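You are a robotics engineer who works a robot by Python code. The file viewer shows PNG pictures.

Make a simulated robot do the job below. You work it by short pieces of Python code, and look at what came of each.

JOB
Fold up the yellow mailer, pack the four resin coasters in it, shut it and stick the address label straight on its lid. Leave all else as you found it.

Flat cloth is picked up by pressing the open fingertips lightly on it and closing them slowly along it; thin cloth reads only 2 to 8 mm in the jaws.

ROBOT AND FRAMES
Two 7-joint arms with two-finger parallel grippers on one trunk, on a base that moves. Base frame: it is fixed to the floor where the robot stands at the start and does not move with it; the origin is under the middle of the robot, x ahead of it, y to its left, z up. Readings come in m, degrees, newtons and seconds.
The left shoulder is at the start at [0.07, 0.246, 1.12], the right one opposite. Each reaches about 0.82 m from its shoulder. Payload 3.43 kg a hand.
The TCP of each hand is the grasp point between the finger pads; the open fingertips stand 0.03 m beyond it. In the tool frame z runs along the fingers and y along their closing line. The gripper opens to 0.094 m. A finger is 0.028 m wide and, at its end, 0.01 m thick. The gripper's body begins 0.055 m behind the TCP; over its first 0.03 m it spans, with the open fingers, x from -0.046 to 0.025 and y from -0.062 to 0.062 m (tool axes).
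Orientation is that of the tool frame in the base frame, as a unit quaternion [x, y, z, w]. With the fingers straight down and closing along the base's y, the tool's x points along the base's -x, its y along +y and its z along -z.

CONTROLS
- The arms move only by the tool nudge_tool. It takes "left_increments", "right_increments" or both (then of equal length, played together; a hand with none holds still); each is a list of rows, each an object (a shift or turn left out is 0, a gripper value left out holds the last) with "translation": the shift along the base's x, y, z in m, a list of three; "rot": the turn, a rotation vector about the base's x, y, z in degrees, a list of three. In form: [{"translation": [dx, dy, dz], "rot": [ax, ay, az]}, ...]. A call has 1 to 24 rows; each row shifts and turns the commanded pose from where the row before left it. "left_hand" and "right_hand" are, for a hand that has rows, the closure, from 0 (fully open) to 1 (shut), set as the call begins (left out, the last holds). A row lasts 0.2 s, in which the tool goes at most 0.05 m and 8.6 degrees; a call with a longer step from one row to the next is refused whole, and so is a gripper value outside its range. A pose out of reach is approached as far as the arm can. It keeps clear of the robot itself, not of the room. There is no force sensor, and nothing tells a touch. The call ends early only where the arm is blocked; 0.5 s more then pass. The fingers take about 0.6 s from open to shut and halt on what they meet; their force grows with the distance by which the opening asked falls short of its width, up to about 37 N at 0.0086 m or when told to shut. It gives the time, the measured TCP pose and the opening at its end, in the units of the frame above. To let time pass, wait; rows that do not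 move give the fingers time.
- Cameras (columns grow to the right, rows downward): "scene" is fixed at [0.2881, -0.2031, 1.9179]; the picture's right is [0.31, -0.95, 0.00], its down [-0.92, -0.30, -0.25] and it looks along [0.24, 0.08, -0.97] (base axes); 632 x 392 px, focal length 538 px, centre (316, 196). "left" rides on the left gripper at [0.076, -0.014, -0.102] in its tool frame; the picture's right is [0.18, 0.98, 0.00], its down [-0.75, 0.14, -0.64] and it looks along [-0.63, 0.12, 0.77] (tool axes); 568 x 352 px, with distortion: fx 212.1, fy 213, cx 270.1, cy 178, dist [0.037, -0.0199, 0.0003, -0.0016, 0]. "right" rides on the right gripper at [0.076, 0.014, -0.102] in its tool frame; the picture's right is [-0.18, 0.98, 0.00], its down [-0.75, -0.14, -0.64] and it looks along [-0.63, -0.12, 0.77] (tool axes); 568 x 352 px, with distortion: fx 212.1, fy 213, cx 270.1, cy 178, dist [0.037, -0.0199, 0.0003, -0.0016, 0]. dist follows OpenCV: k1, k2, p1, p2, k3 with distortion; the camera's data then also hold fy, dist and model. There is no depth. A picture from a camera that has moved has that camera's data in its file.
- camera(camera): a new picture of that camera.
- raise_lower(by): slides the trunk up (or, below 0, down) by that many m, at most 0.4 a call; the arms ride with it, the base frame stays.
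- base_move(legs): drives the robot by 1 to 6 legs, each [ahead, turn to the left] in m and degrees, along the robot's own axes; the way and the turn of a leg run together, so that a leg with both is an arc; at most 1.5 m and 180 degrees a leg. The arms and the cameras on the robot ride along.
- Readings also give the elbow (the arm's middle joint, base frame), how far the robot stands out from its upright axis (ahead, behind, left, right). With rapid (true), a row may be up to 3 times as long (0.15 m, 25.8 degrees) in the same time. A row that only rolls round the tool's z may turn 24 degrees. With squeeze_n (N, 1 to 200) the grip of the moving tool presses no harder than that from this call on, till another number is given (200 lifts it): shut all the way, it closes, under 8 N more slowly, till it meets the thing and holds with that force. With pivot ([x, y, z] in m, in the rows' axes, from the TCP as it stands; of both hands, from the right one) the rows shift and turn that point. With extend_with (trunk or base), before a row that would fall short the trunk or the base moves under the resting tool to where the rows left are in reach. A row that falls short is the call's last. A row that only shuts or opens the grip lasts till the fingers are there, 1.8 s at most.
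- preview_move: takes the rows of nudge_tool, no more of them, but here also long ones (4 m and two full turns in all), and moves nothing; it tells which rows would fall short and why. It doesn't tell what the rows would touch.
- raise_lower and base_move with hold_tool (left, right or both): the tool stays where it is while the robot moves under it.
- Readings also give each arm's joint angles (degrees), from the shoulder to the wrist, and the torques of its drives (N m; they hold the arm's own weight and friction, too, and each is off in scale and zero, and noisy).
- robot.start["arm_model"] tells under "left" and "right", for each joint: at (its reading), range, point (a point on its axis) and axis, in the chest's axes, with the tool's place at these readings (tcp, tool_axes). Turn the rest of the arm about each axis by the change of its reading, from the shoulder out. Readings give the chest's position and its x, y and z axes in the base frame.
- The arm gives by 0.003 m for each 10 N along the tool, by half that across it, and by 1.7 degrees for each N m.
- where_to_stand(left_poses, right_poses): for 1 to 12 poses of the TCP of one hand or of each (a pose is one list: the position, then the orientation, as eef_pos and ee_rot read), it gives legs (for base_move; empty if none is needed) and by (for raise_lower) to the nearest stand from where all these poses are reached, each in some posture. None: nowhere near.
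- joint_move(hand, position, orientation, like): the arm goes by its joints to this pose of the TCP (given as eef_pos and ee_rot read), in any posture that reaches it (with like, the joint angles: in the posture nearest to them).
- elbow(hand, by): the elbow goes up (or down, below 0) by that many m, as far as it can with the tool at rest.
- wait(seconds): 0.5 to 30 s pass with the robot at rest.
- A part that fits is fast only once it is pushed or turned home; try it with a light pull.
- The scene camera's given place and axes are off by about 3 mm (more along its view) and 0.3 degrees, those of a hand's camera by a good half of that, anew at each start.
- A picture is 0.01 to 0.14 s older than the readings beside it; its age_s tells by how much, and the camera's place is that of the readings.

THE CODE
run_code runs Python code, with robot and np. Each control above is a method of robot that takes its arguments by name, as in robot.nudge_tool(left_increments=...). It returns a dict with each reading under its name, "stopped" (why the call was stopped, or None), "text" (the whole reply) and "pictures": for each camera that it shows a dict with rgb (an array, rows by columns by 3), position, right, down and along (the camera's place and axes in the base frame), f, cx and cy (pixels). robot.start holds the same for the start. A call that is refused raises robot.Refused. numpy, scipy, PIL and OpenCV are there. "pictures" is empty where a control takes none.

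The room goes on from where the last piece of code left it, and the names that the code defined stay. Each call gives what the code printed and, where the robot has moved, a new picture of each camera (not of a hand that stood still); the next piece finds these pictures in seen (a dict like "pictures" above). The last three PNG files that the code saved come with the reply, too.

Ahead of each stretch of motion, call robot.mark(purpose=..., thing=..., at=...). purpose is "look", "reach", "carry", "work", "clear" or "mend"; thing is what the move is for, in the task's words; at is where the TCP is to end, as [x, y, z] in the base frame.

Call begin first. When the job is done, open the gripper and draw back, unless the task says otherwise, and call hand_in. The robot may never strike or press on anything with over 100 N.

Request:
begin()

```text
The code runs in /workdir/runs/start0.
t: 0.0
left_eef_pos: [0.5475, 0.0285, 1.0698]
left_ee_rot: [0.0, 1.0, 0.0, -0.001]
left_opening: 0.0938
left_joint angles: [140.9, -4.6, 33.0, 71.0, 8.0, -87.6, 59.8]
left_joint torques: [14.75, 4.51, 2.91, -7.53, -0.08, -0.23, -0.06]
left_elbow: [0.2709, 0.2056, 1.3268]
right_eef_pos: [0.2074, -0.4779, 1.0951]
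right_ee_rot: [-0.001, 1.0, 0.0, 0.0]
right_opening: 0.094
right_joint angles: [89.2, 129.6, 123.7, 130.9, 50.8, 151.0, 123.9]
right_joint torques: [-0.86, 0.02, 6.48, -2.64, -0.06, 0.06, 0.02]
right_elbow: [-0.0944, -0.4864, 1.1388]
trunk travel left (down, up): [-0.7, 0.14]
robot x, y, heading: [0.0012, 0.0021, 0.2]
stands out: [0.607, 0.272, 0.309, 0.558]
chest position: [-0.0001, -0.0006, 1.1196]
chest axes: [[1.0, 0.0, -0.0001], [0.0, 1.0, 0.0002], [0.0001, -0.0002, 1.0]]
at 0 s; pictures: scene, right, left
```

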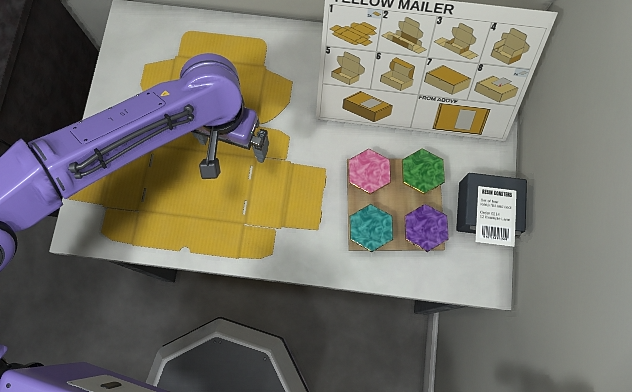

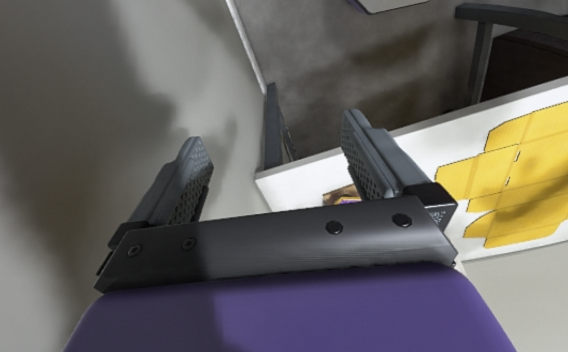

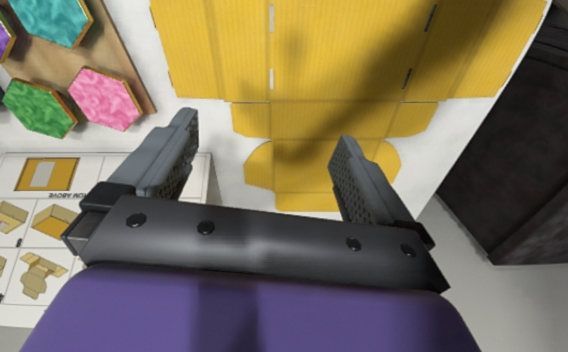

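```python
from PIL import Image
import cv2, os
st=robot.start
print(st.keys())
print(st['text'] if 'text' in st else '')
for k,p in st['pictures'].items():
    print(k,{a:(b if a!='rgb' else b.shape) for a,b in p.items()})
print(st['arm_model'])
def save(img,name,box=None,s=3):
    im=Image.fromarray(img)
    if box: im=im.crop(box)
    im=im.resize((int(im.width*s),int(im.height*s)),Image.LANCZOS); im.save(name)
sc=st['pictures']['scene']['rgb']
save(sc,'a.png',(310,0,570,150),6)
save(sc,'b.png',(40,0,350,290),4)
save(sc,'c.png',(320,120,550,280),6)
```

```text
dict_keys(['stopped', 'text', 't', 'left_eef_pos', 'left_ee_rot', 'left_opening', 'left_joint angles', 'left_joint torques', 'left_elbow', 'right_eef_pos', 'right_ee_rot', 'right_opening', 'right_joint angles', 'right_joint torques', 'right_elbow', 'trunk travel left (down, up)', 'robot x, y, heading', 'stands out', 'chest position', 'chest axes', 'pictures', 'arm_model'])
t: 0.0
left_eef_pos: [0.5475, 0.0285, 1.0698]
left_ee_rot: [0.0, 1.0, 0.0, -0.001]
left_opening: 0.0938
left_joint angles: [140.9, -4.6, 33.0, 71.0, 8.0, -87.6, 59.8]
left_joint torques: [14.75, 4.51, 2.91, -7.53, -0.08, -0.23, -0.06]
left_elbow: [0.2709, 0.2056, 1.3268]
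right_eef_pos: [0.2074, -0.4779, 1.0951]
right_ee_rot: [-0.001, 1.0, 0.0, 0.0]
right_opening: 0.094
right_joint angles: [89.2, 129.6, 123.7, 130.9, 50.8, 151.0, 123.9]
right_joint torques: [-0.86, 0.02, 6.48, -2.64, -0.06, 0.06, 0.02]
right_elbow: [-0.0944, -0.4864, 1.1388]
trunk travel left (down, up): [-0.7, 0.14]
robot x, y, heading: [0.0012, 0.0021, 0.2]
stands out: [0.607, 0.272, 0.309, 0.558]
chest position: [-0.0001, -0.0006, 1.1196]
chest axes: [[1.0, 0.0, -0.0001], [0.0, 1.0, 0.0002], [0.0001, -0.0002, 1.0]]
scene {'position': array([ 0.2881, -0.2031,  1.9179]), 'right': array([ 0.3077, -0.9515,  0.    ]), 'down': array([-0.9203, -0.2976, -0.2537]), 'along': array([ 0.2414,  0.0781, -0.9673]), 'f': 538.5, 'cx': 316.0, 'cy': 196.0, 'age_s': 0.048, 'rgb': (392, 632, 3)}
right {'position': array([ 0.1311, -0.4624,  1.1979]), 'right': array([0.1852, 0.9827, 0.0017]), 'down': array([ 0.7528, -0.143 ,  0.6425]), 'along': array([ 0.6316, -0.1178, -0.7663]), 'f': 212.1, 'cx': 270.1, 'cy': 178.0, 'fy': 213.0, 'dist': array([ 0.037 , -0.0199,  0.0003, -0.0016,  0.    ]), 'model': 'radial', 'age_s': 0.043, 'rgb': (352, 568, 3)}
left {'position': array([0.4713, 0.0138, 1.1742]), 'right': array([-1.865e-01,  9.825e-01,  7.000e-04]), 'down': array([0.7534, 0.1426, 0.6419]), 'along': array([ 0.6306,  0.1202, -0.7668]), 'f': 212.1, 'cx': 270.1, 'cy': 178.0, 'fy': 213.0, 'dist': array([ 0.037 , -0.0199,  0.0003, -0.0016,  0.    ]), 'model': 'radial', 'age_s': 0.029, 'rgb': (352, 568, 3)}
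{'left': {'at': [140.9, -4.59, 33.01, 71.03, 7.99, -87.65, 59.84], 'range': [[-66.0, 170.0], [-23.0, 147.0], [-147.0, 147.0], [2.0, 144.0], [-164.0, 164.0], [-164.0, 164.0], [-172.0, 172.0]], 'point': [[0.0699, 0.1773, 0.0], [0.0699, 0.2465, 0.0], [0.1245, 0.2396, 0.0672], [0.2704, 0.2073, 0.2074], [0.367, 0.1525, 0.2045], [0.5475, 0.0298, 0.1407], [0.5475, 0.0297, 0.0857]], 'axis': [[0.0, -1.0, 0.0002], [-0.7762, 0.0001, 0.6305], [-0.6285, 0.0798, -0.7737], [0.4651, 0.8358, -0.2916], [-0.7938, 0.5396, 0.2804], [-0.7488, -0.4347, 0.5004], [-0.0002, 0.0008, 1.0]], 'slides': [False, False, False, False, False, False, False], 'tcp': [0.5475, 0.0296, -0.0493], 'tool_axes': [[-1.0, 0.0, -0.0002], [0.0, 1.0, -0.0008], [0.0002, -0.0008, -1.0]]}, 'right': {'at': [89.19, 129.58, 123.65, 130.94, 50.82, 150.99, 123.92], 'range': [[-66.0, 170.0], [-23.0, 147.0], [-147.0, 147.0], [2.0, 144.0], [-164.0, 164.0], [-164.0, 164.0], [-172.0, 172.0]], 'point': [[0.0699, -0.1768, 0.0001], [0.0699, -0.2461, 0.0001], [0.0146, -0.313, 0.0009], [-0.0953, -0.4849, 0.0189], [0.0002, -0.5013, 0.0732], [0.2067, -0.4776, 0.1655], [0.2067, -0.4776, 0.1105]], 'axis': [[0.0, -1.0, 0.0002], [-0.0141, -0.0002, -0.9999], [-0.6371, -0.7707, 0.0091], [-0.4153, 0.3533, 0.8383], [0.908, 0.1045, 0.4058], [0.7188, 0.483, -0.5001], [0.0002, -0.0002, -1.0]], 'slides': [False, False, False, False, False, False, False], 'tcp': [0.2068, -0.4776, -0.0245], 'tool_axes': [[-1.0, 0.0001, -0.0002], [0.0001, 1.0, -0.0002], [0.0002, -0.0002, -1.0]]}}
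at 0 s; pictures: a.png, b.png, c.png
```

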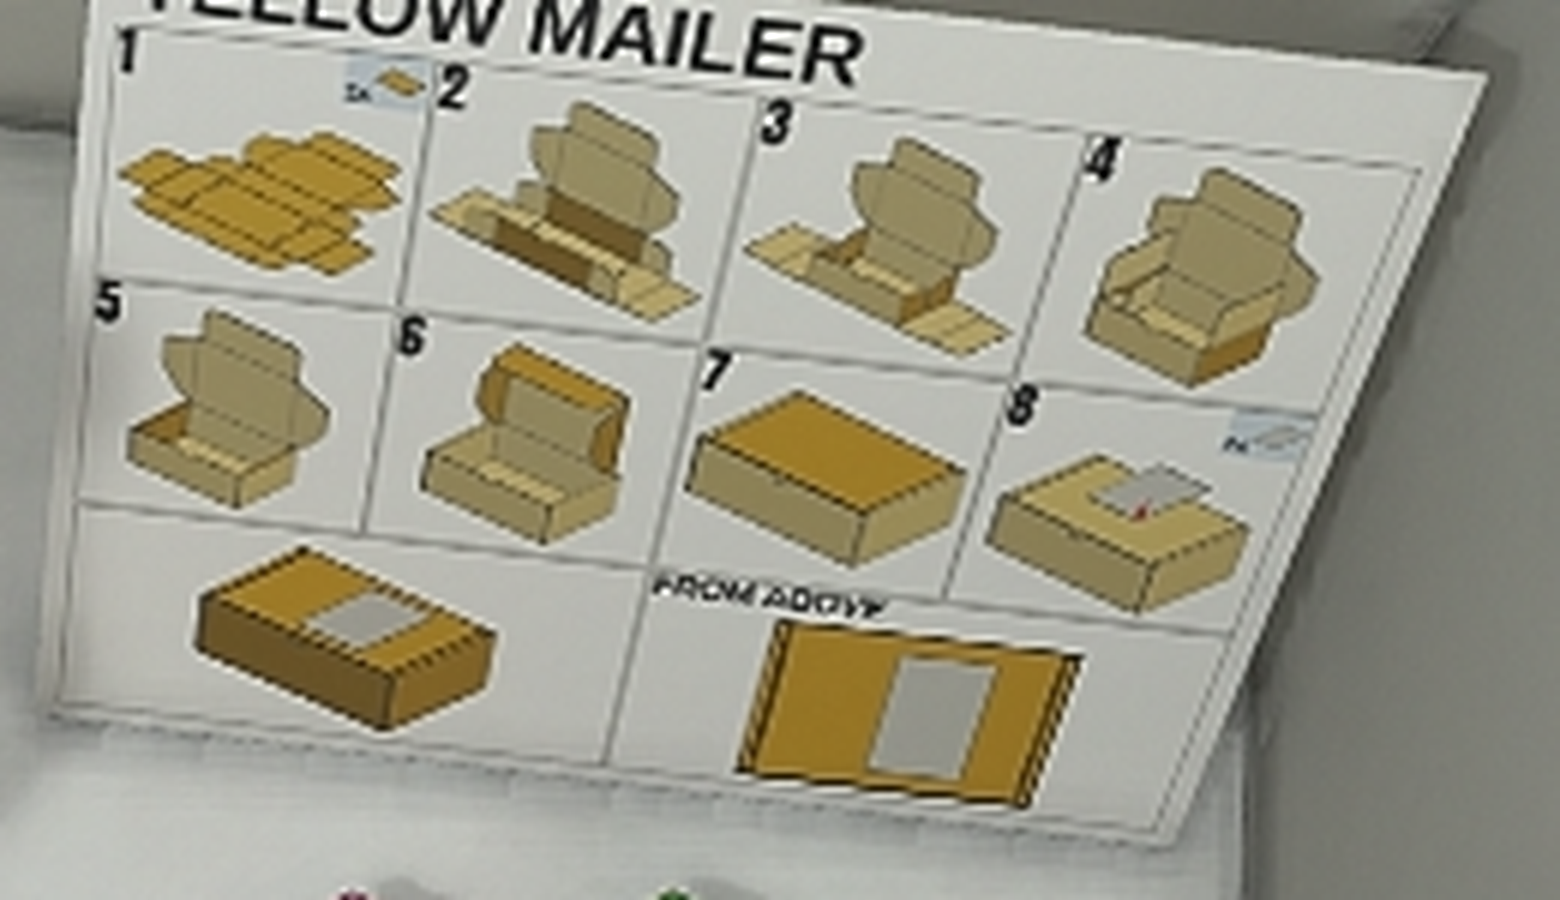

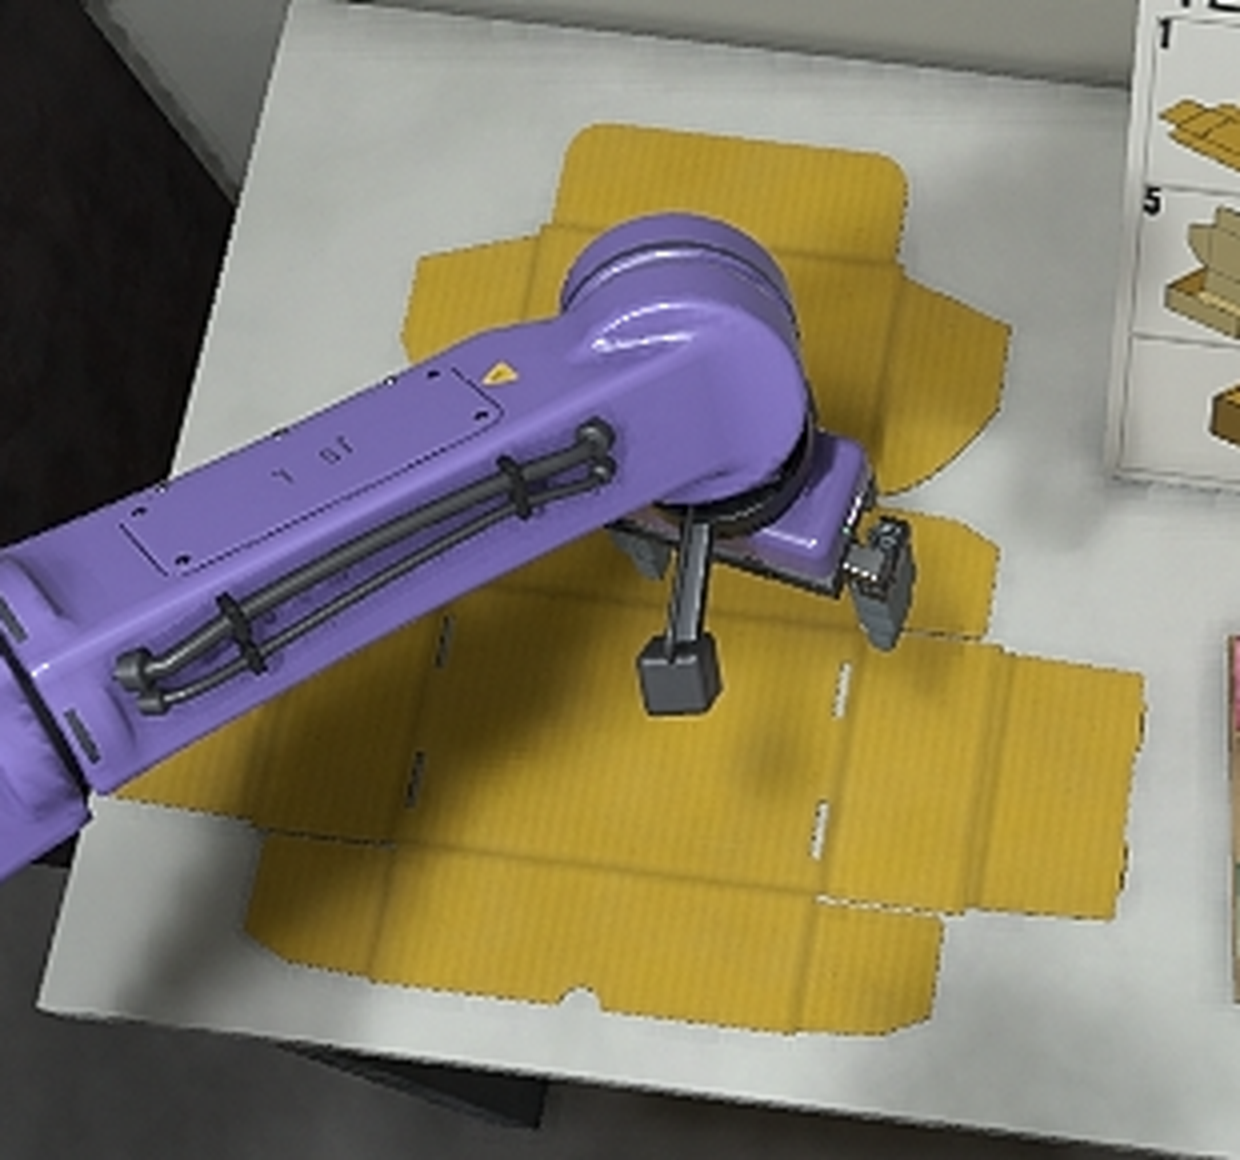

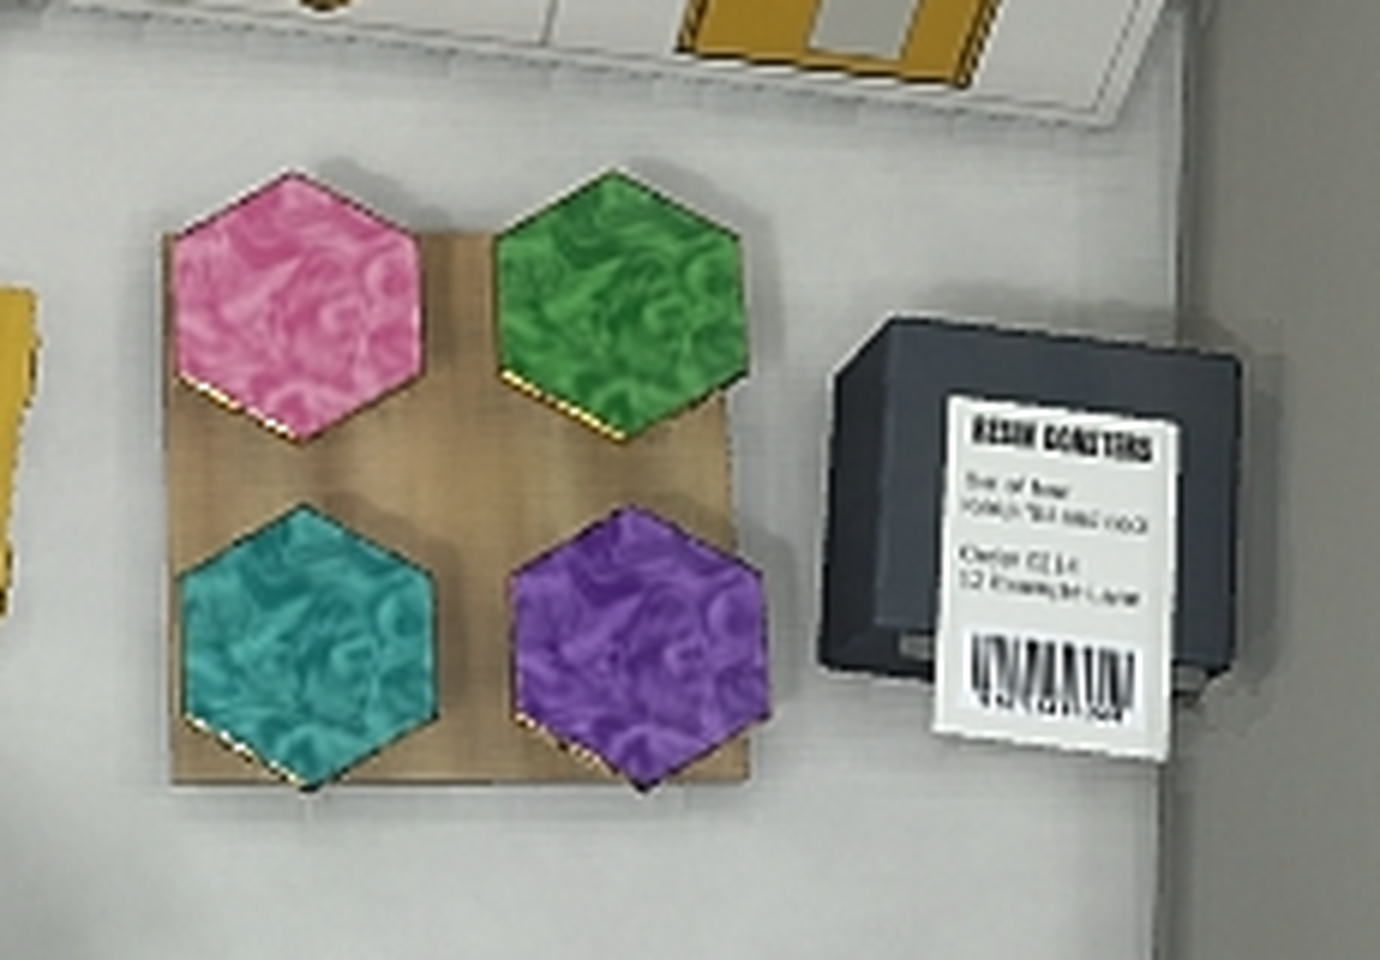

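```python
from scipy.spatial.transform import Rotation as Rot
np.set_printoptions(precision=4,suppress=True,linewidth=160)
def ray(p,u,v):
    if 'dist' in p and p.get('dist') is not None:
        K=np.array([[p['f'],0,p['cx']],[0,p['fy'],p['cy']],[0,0,1]])
        x,y=cv2.undistortPoints(np.array([[[u,v]]],float),K,np.array(p['dist']))[0,0]
    else:
        x=(u-p['cx'])/p['f']; y=(v-p['cy'])/p['f']
    d=np.array(p['along'])+x*np.array(p['right'])+y*np.array(p['down'])
    return np.array(p['position']),d/np.linalg.norm(d)
def hit(p,u,v,z):
    o,d=ray(p,u,v); return o+d*(z-o[2])/d[2]
def proj(p,P):
    P=np.atleast_2d(np.array(P,float))-p['position']
    c=np.stack([P@p['right'],P@p['down'],P@p['along']],1)
    x=c[:,0]/c[:,2]; y=c[:,1]/c[:,2]
    if 'dist' in p and p.get('dist') is not None:
        k1,k2,p1,p2,k3=p['dist']; r2=x*x+y*y
        rad=1+k1*r2+k2*r2*r2+k3*r2**3
        xd=x*rad+2*p1*x*y+p2*(r2+2*x*x); yd=y*rad+p1*(r2+2*y*y)+2*p2*x*y
        return np.stack([p['f']*xd+p['cx'],p['fy']*yd+p['cy']],1)
    return np.stack([p['f']*x+p['cx'],p['f']*y+p['cy']],1)
def tri(obs):
    A=np.zeros((3,3));b=np.zeros(3);rs=[]
    for p,u,v in obs:
        o,d=ray(p,u,v);M=np.eye(3)-np.outer(d,d);A+=M;b+=M@o;rs.append((o,M))
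    X=np.linalg.solve(A,b)
    return X,[np.linalg.norm(M@(X-o)) for o,M in rs]
def zoom(p,name,box,s=4,grid=10):
    img=p['rgb'] if isinstance(p,dict) else p
    x0,y0,x1,y1=box
    im=cv2.resize(img[y0:y1,x0:x1],None,fx=s,fy=s,interpolation=cv2.INTER_CUBIC).copy()
    if grid:
        for x in range((x0//grid+1)*grid,x1,grid):
            X=int((x-x0+0.5)*s); cv2.line(im,(X,0),(X,6),(255,0,0),1)
            if x%(grid*2)==0: cv2.putText(im,str(x),(X-12,18),0,0.4,(255,0,0),1)
        for y in range((y0//grid+1)*grid,y1,grid):
            Y=int((y-y0+0.5)*s); cv2.line(im,(0,Y),(6,Y),(255,0,0),1)
            if y%(grid*2)==0: cv2.putText(im,str(y),(8,Y+4),0,0.4,(255,0,0),1)
    Image.fromarray(im).save(name)
P0=st['pictures']
zoom(P0['left'],'a.png',(0,0,568,260),3)
zoom(P0['right'],'b.png',(240,60,568,280),4)
```

```text
at 0 s; pictures: a.png, b.png
```

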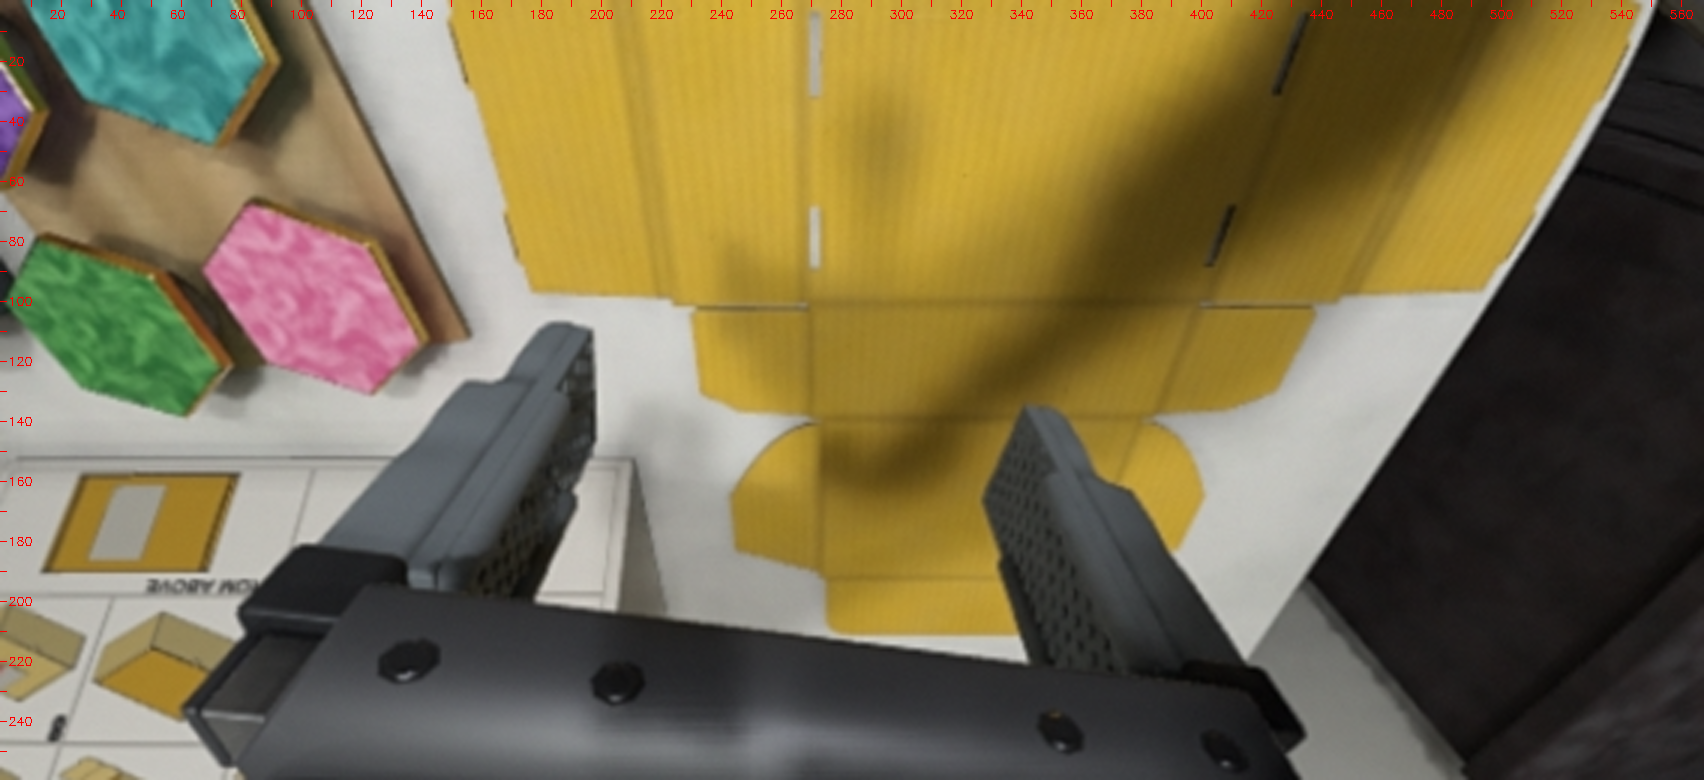

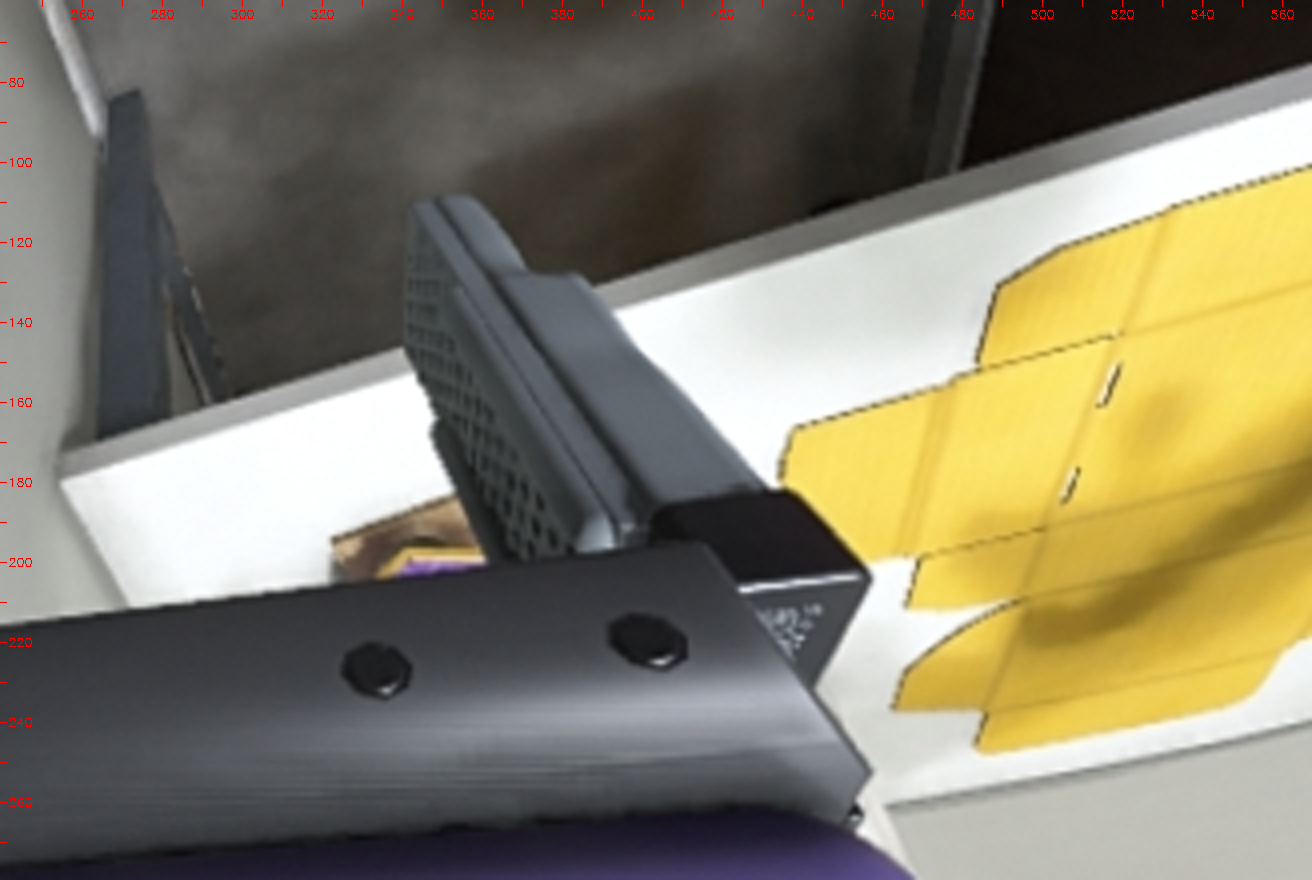

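```python
S,L,R=P0['scene'],P0['left'],P0['right']
print(tri([(S,250.3,171.8),(L,271.2,78.6),(R,506.9,180.6)]))
print(tri([(S,244.6,206.9),(L,271.2,17.8),(R,516.8,155.8)]))
print(tri([(S,250.3,171.8),(L,271.2,78.6)]))
print(tri([(S,244.6,206.9),(L,271.2,17.8)]))
print(tri([(S,150.7,160.3),(L,406.3,78)]))
print(tri([(S,143.4,194.6),(L,429.3,17.5)]))
print(tri([(S,292.5,81),(L,244.5,182.5),(R,463,236.5)]))
def topdown(p,z,xr,yr,res=0.001):
    xs=np.arange(xr[1],xr[0],-res); ys=np.arange(yr[1],yr[0],-res)
    X,Y=np.meshgrid(xs,ys,indexing='ij')
    uv=proj(p,np.stack([X.ravel(),Y.ravel(),np.full(X.size,z)],1)).astype(np.float32)
    im=cv2.remap(p['rgb'],uv[:,0].reshape(X.shape),uv[:,1].reshape(X.shape),cv2.INTER_CUBIC)
    return im
```

```text
(array([0.5697, 0.0366, 0.807 ]), [np.float64(0.003534635357625138), np.float64(0.0027728409469321112), np.float64(0.0018745751437370245)])
(array([0.4932, 0.0216, 0.8079]), [np.float64(0.00293761987154937), np.float64(0.0021786691752935508), np.float64(0.0016040359512506537)])
(array([0.565 , 0.0333, 0.8282]), [np.float64(0.0025308579805247457), np.float64(0.0025308579805246767)])
(array([0.4913, 0.0191, 0.8295]), [np.float64(0.0005665673400135317), np.float64(0.0005665673400134087)])
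(array([0.5317, 0.2569, 0.7943]), [np.float64(0.0023103599909268294), np.float64(0.002310359990926816)])
(array([0.453 , 0.2358, 0.8069]), [np.float64(0.0027980489056188547), np.float64(0.0027980489056189015)])
(array([0.8017, 0.0193, 0.8043]), [np.float64(0.00381115766545376), np.float64(0.0035022897799184462), np.float64(0.0035604952800686825)])
at 0 s; pictures: none, as the robot has not moved
```

```python
def tdsave(p,z,xr,yr,name,res=0.0006,step=0.05):
    im=topdown(p,z,xr,yr,res).copy()
    for x in np.arange(np.ceil(xr[0]/step)*step,xr[1],step):
        r=int((xr[1]-x)/res); cv2.line(im,(0,r),(12,r),(255,0,0),1); cv2.putText(im,'%.2f'%x,(14,r+4),0,0.45,(255,0,0),1)
        for y in np.arange(np.ceil(yr[0]/step)*step,yr[1],step):
            c=int((yr[1]-y)/res); cv2.drawMarker(im,(c,r),(255,0,0),cv2.MARKER_CROSS,5,1)
    for y in np.arange(np.ceil(yr[0]/step)*step,yr[1],step):
        c=int((yr[1]-y)/res); cv2.line(im,(c,0),(c,12),(255,0,0),1); cv2.putText(im,'%.2f'%y,(c-18,26),0,0.45,(255,0,0),1)
    Image.fromarray(im).save(name)
tdsave(S,0.805,(0.25,1.0),(-0.6,0.5),'a.png',0.0007)
tdsave(L,0.805,(0.25,1.0),(-0.6,0.5),'b.png',0.0007)
tdsave(R,0.805,(0.25,1.0),(-0.6,0.5),'c.png',0.0007)
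print(tri([(L,271.2,78.6),(R,506.9,180.6)]),tri([(L,271.2,17.8),(R,516.8,155.8)]))
```

```text
(array([0.5669, 0.0347, 0.8084]), [np.float64(0.000878562905026402), np.float64(0.0008785629050265936)]) (array([0.4914, 0.0202, 0.8085]), [np.float64(0.0008039914091985042), np.float64(0.0008039914091983858)])
at 0 s; pictures: a.png, b.png, c.png
```

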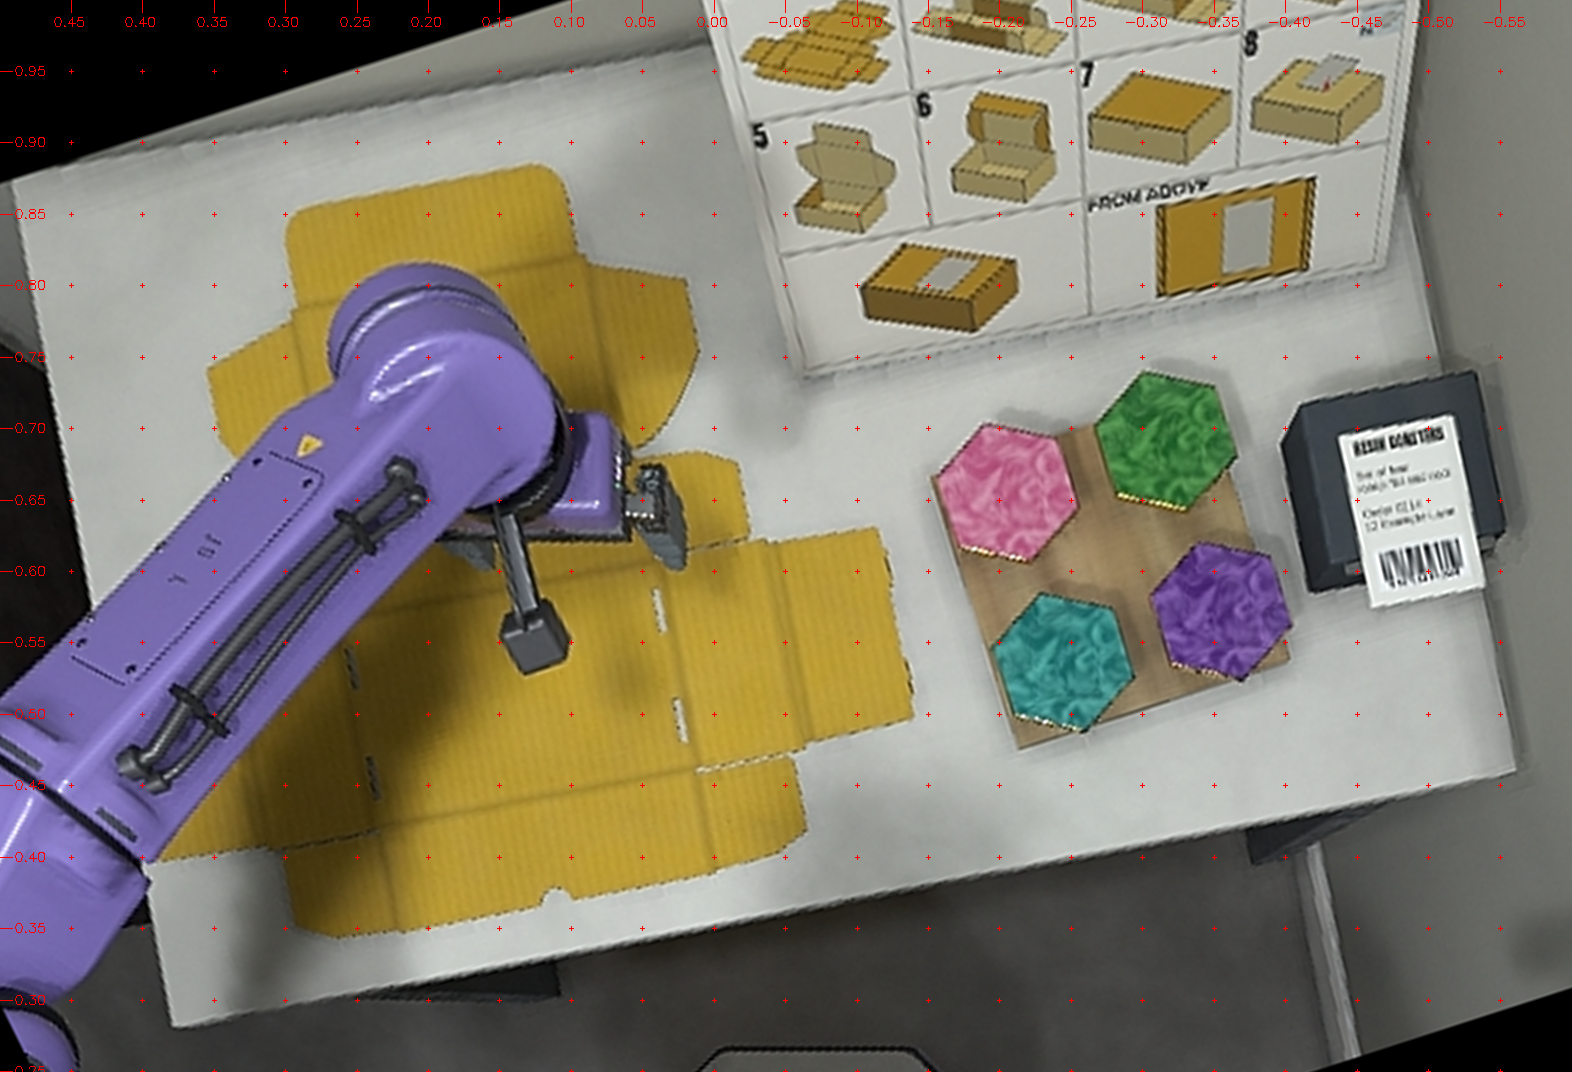

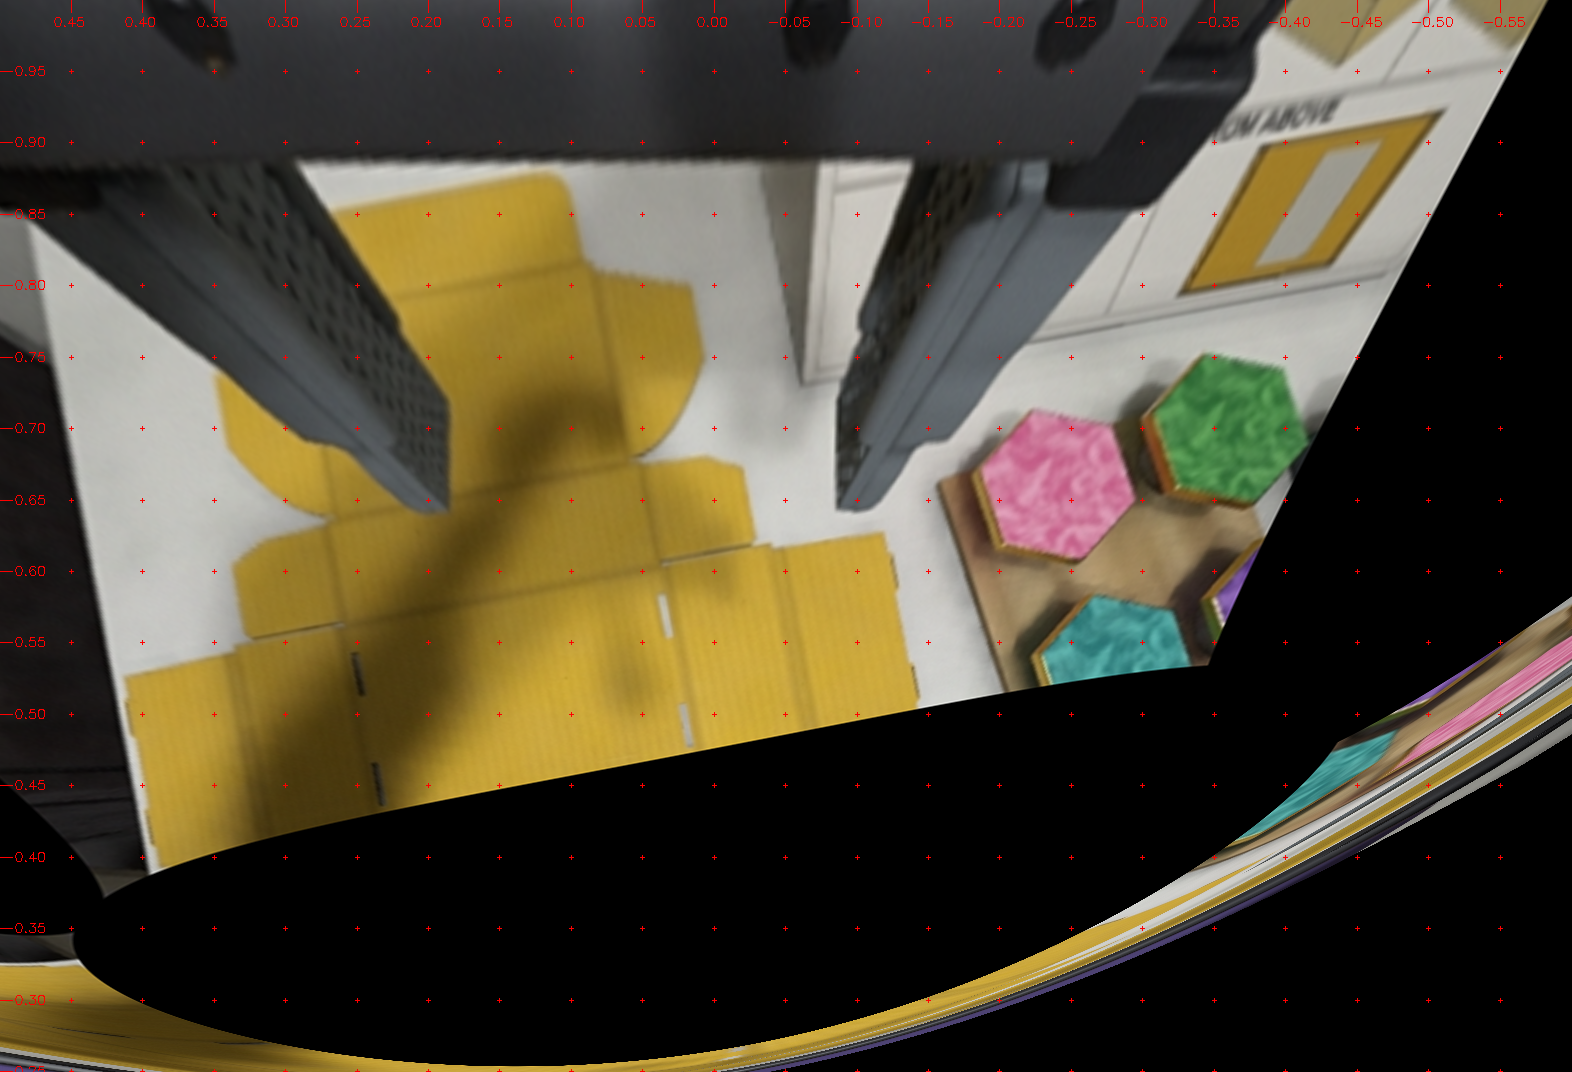

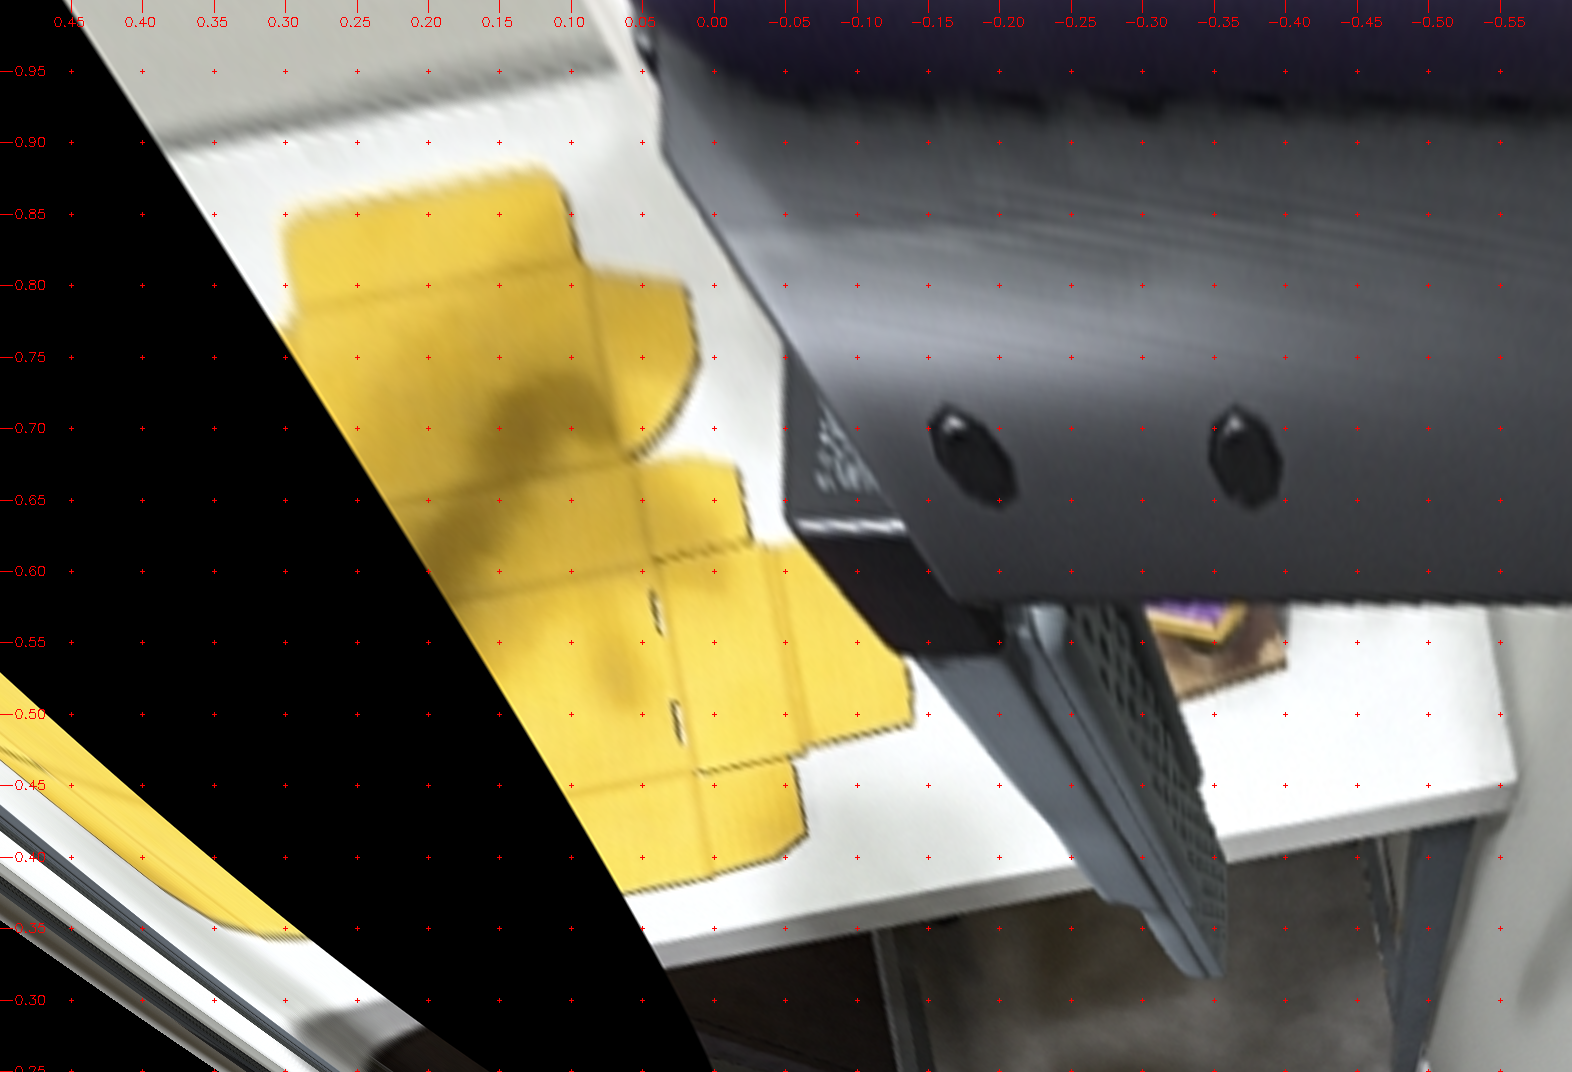

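```python
ZT=0.808
for nm,p,pts in [('S',S,[(250.3,171.8),(244.6,206.9),(150.7,160.3),(143.4,194.6)]),('L',L,[(271.2,78.6),(271.2,17.8),(406.3,78),(429.3,17.5)])]:
    Q=np.array([hit(p,u,v,ZT) for u,v in pts]); d=(Q[2]+Q[3]-Q[0]-Q[1])/2
    print(nm,Q,Q.mean(0),np.degrees(np.arctan2(-d[0],d[1])),np.linalg.norm(d))
class Fr:
    def __init__(s,c,deg):
        s.c=np.array([c[0],c[1],0.]); s.deg=deg; s.R=Rot.from_euler('z',deg,degrees=True).as_matrix()
    def w(s,p): return np.array(p,float)@s.R.T+s.c
    def l(s,P): return (np.array(P,float)-s.c)@s.R
def tdF(p,F,z,xr,yr,name=None,res=0.0005,step=0.02):
    xs=np.arange(xr[1],xr[0],-res); ys=np.arange(yr[1],yr[0],-res)
    X,Y=np.meshgrid(xs,ys,indexing='ij')
    W=F.w(np.stack([X.ravel(),Y.ravel(),np.full(X.size,z)],1))
    uv=proj(p,W).astype(np.float32)
    c=(W-p['position']); dep=c@p['along']; bad=(dep<=0)|(np.linalg.norm(c,axis=1)>2.2*dep)
    uv[bad]=-10
    im=cv2.remap(p['rgb'],uv[:,0].reshape(X.shape),uv[:,1].reshape(X.shape),cv2.INTER_CUBIC).copy()
    for x in np.arange(np.ceil(xr[0]/step)*step,xr[1],step):
        r=int(round((xr[1]-x)/res)); cv2.putText(im,'%d'%round(x*1000),(2,r+4),0,0.4,(255,0,0),1)
        for y in np.arange(np.ceil(yr[0]/step)*step,yr[1],step):
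            c=int(round((yr[1]-y)/res)); cv2.drawMarker(im,(c,r),(255,0,0),cv2.MARKER_CROSS,3,1)
    for y in np.arange(np.ceil(yr[0]/step)*step,yr[1],step):
        c=int(round((yr[1]-y)/res)); cv2.putText(im,'%d'%round(y*1000),(c-14,12),0,0.4,(255,0,0),1)
    if name: Image.fromarray(im).save(name)
    return im
B=Fr((0.510,0.135),10.9)
tdF(S,B,ZT,(-0.22,0.43),(-0.33,0.33),'a.png',0.00045)
tdF(L,B,ZT,(-0.22,0.43),(-0.33,0.33),'b.png',0.00045)
tdF(S,B,ZT,(-0.22,0.43),(-0.72,-0.2),'c.png',0.00045)
```

```text
S [[0.5728 0.0379 0.808 ]
 [0.4958 0.0232 0.808 ]
 [0.5309 0.2522 0.808 ]
 [0.4548 0.2376 0.808 ]] [0.5136 0.1377 0.808 ] 10.942422498147751 0.2183589012428233
L [[0.5677 0.0343 0.808 ]
 [0.4921 0.0198 0.808 ]
 [0.5274 0.2471 0.808 ]
 [0.4513 0.2327 0.808 ]] [0.5096 0.1335 0.808 ] 10.794783071210666 0.2167120172364613
at 0 s; pictures: a.png, b.png, c.png
```

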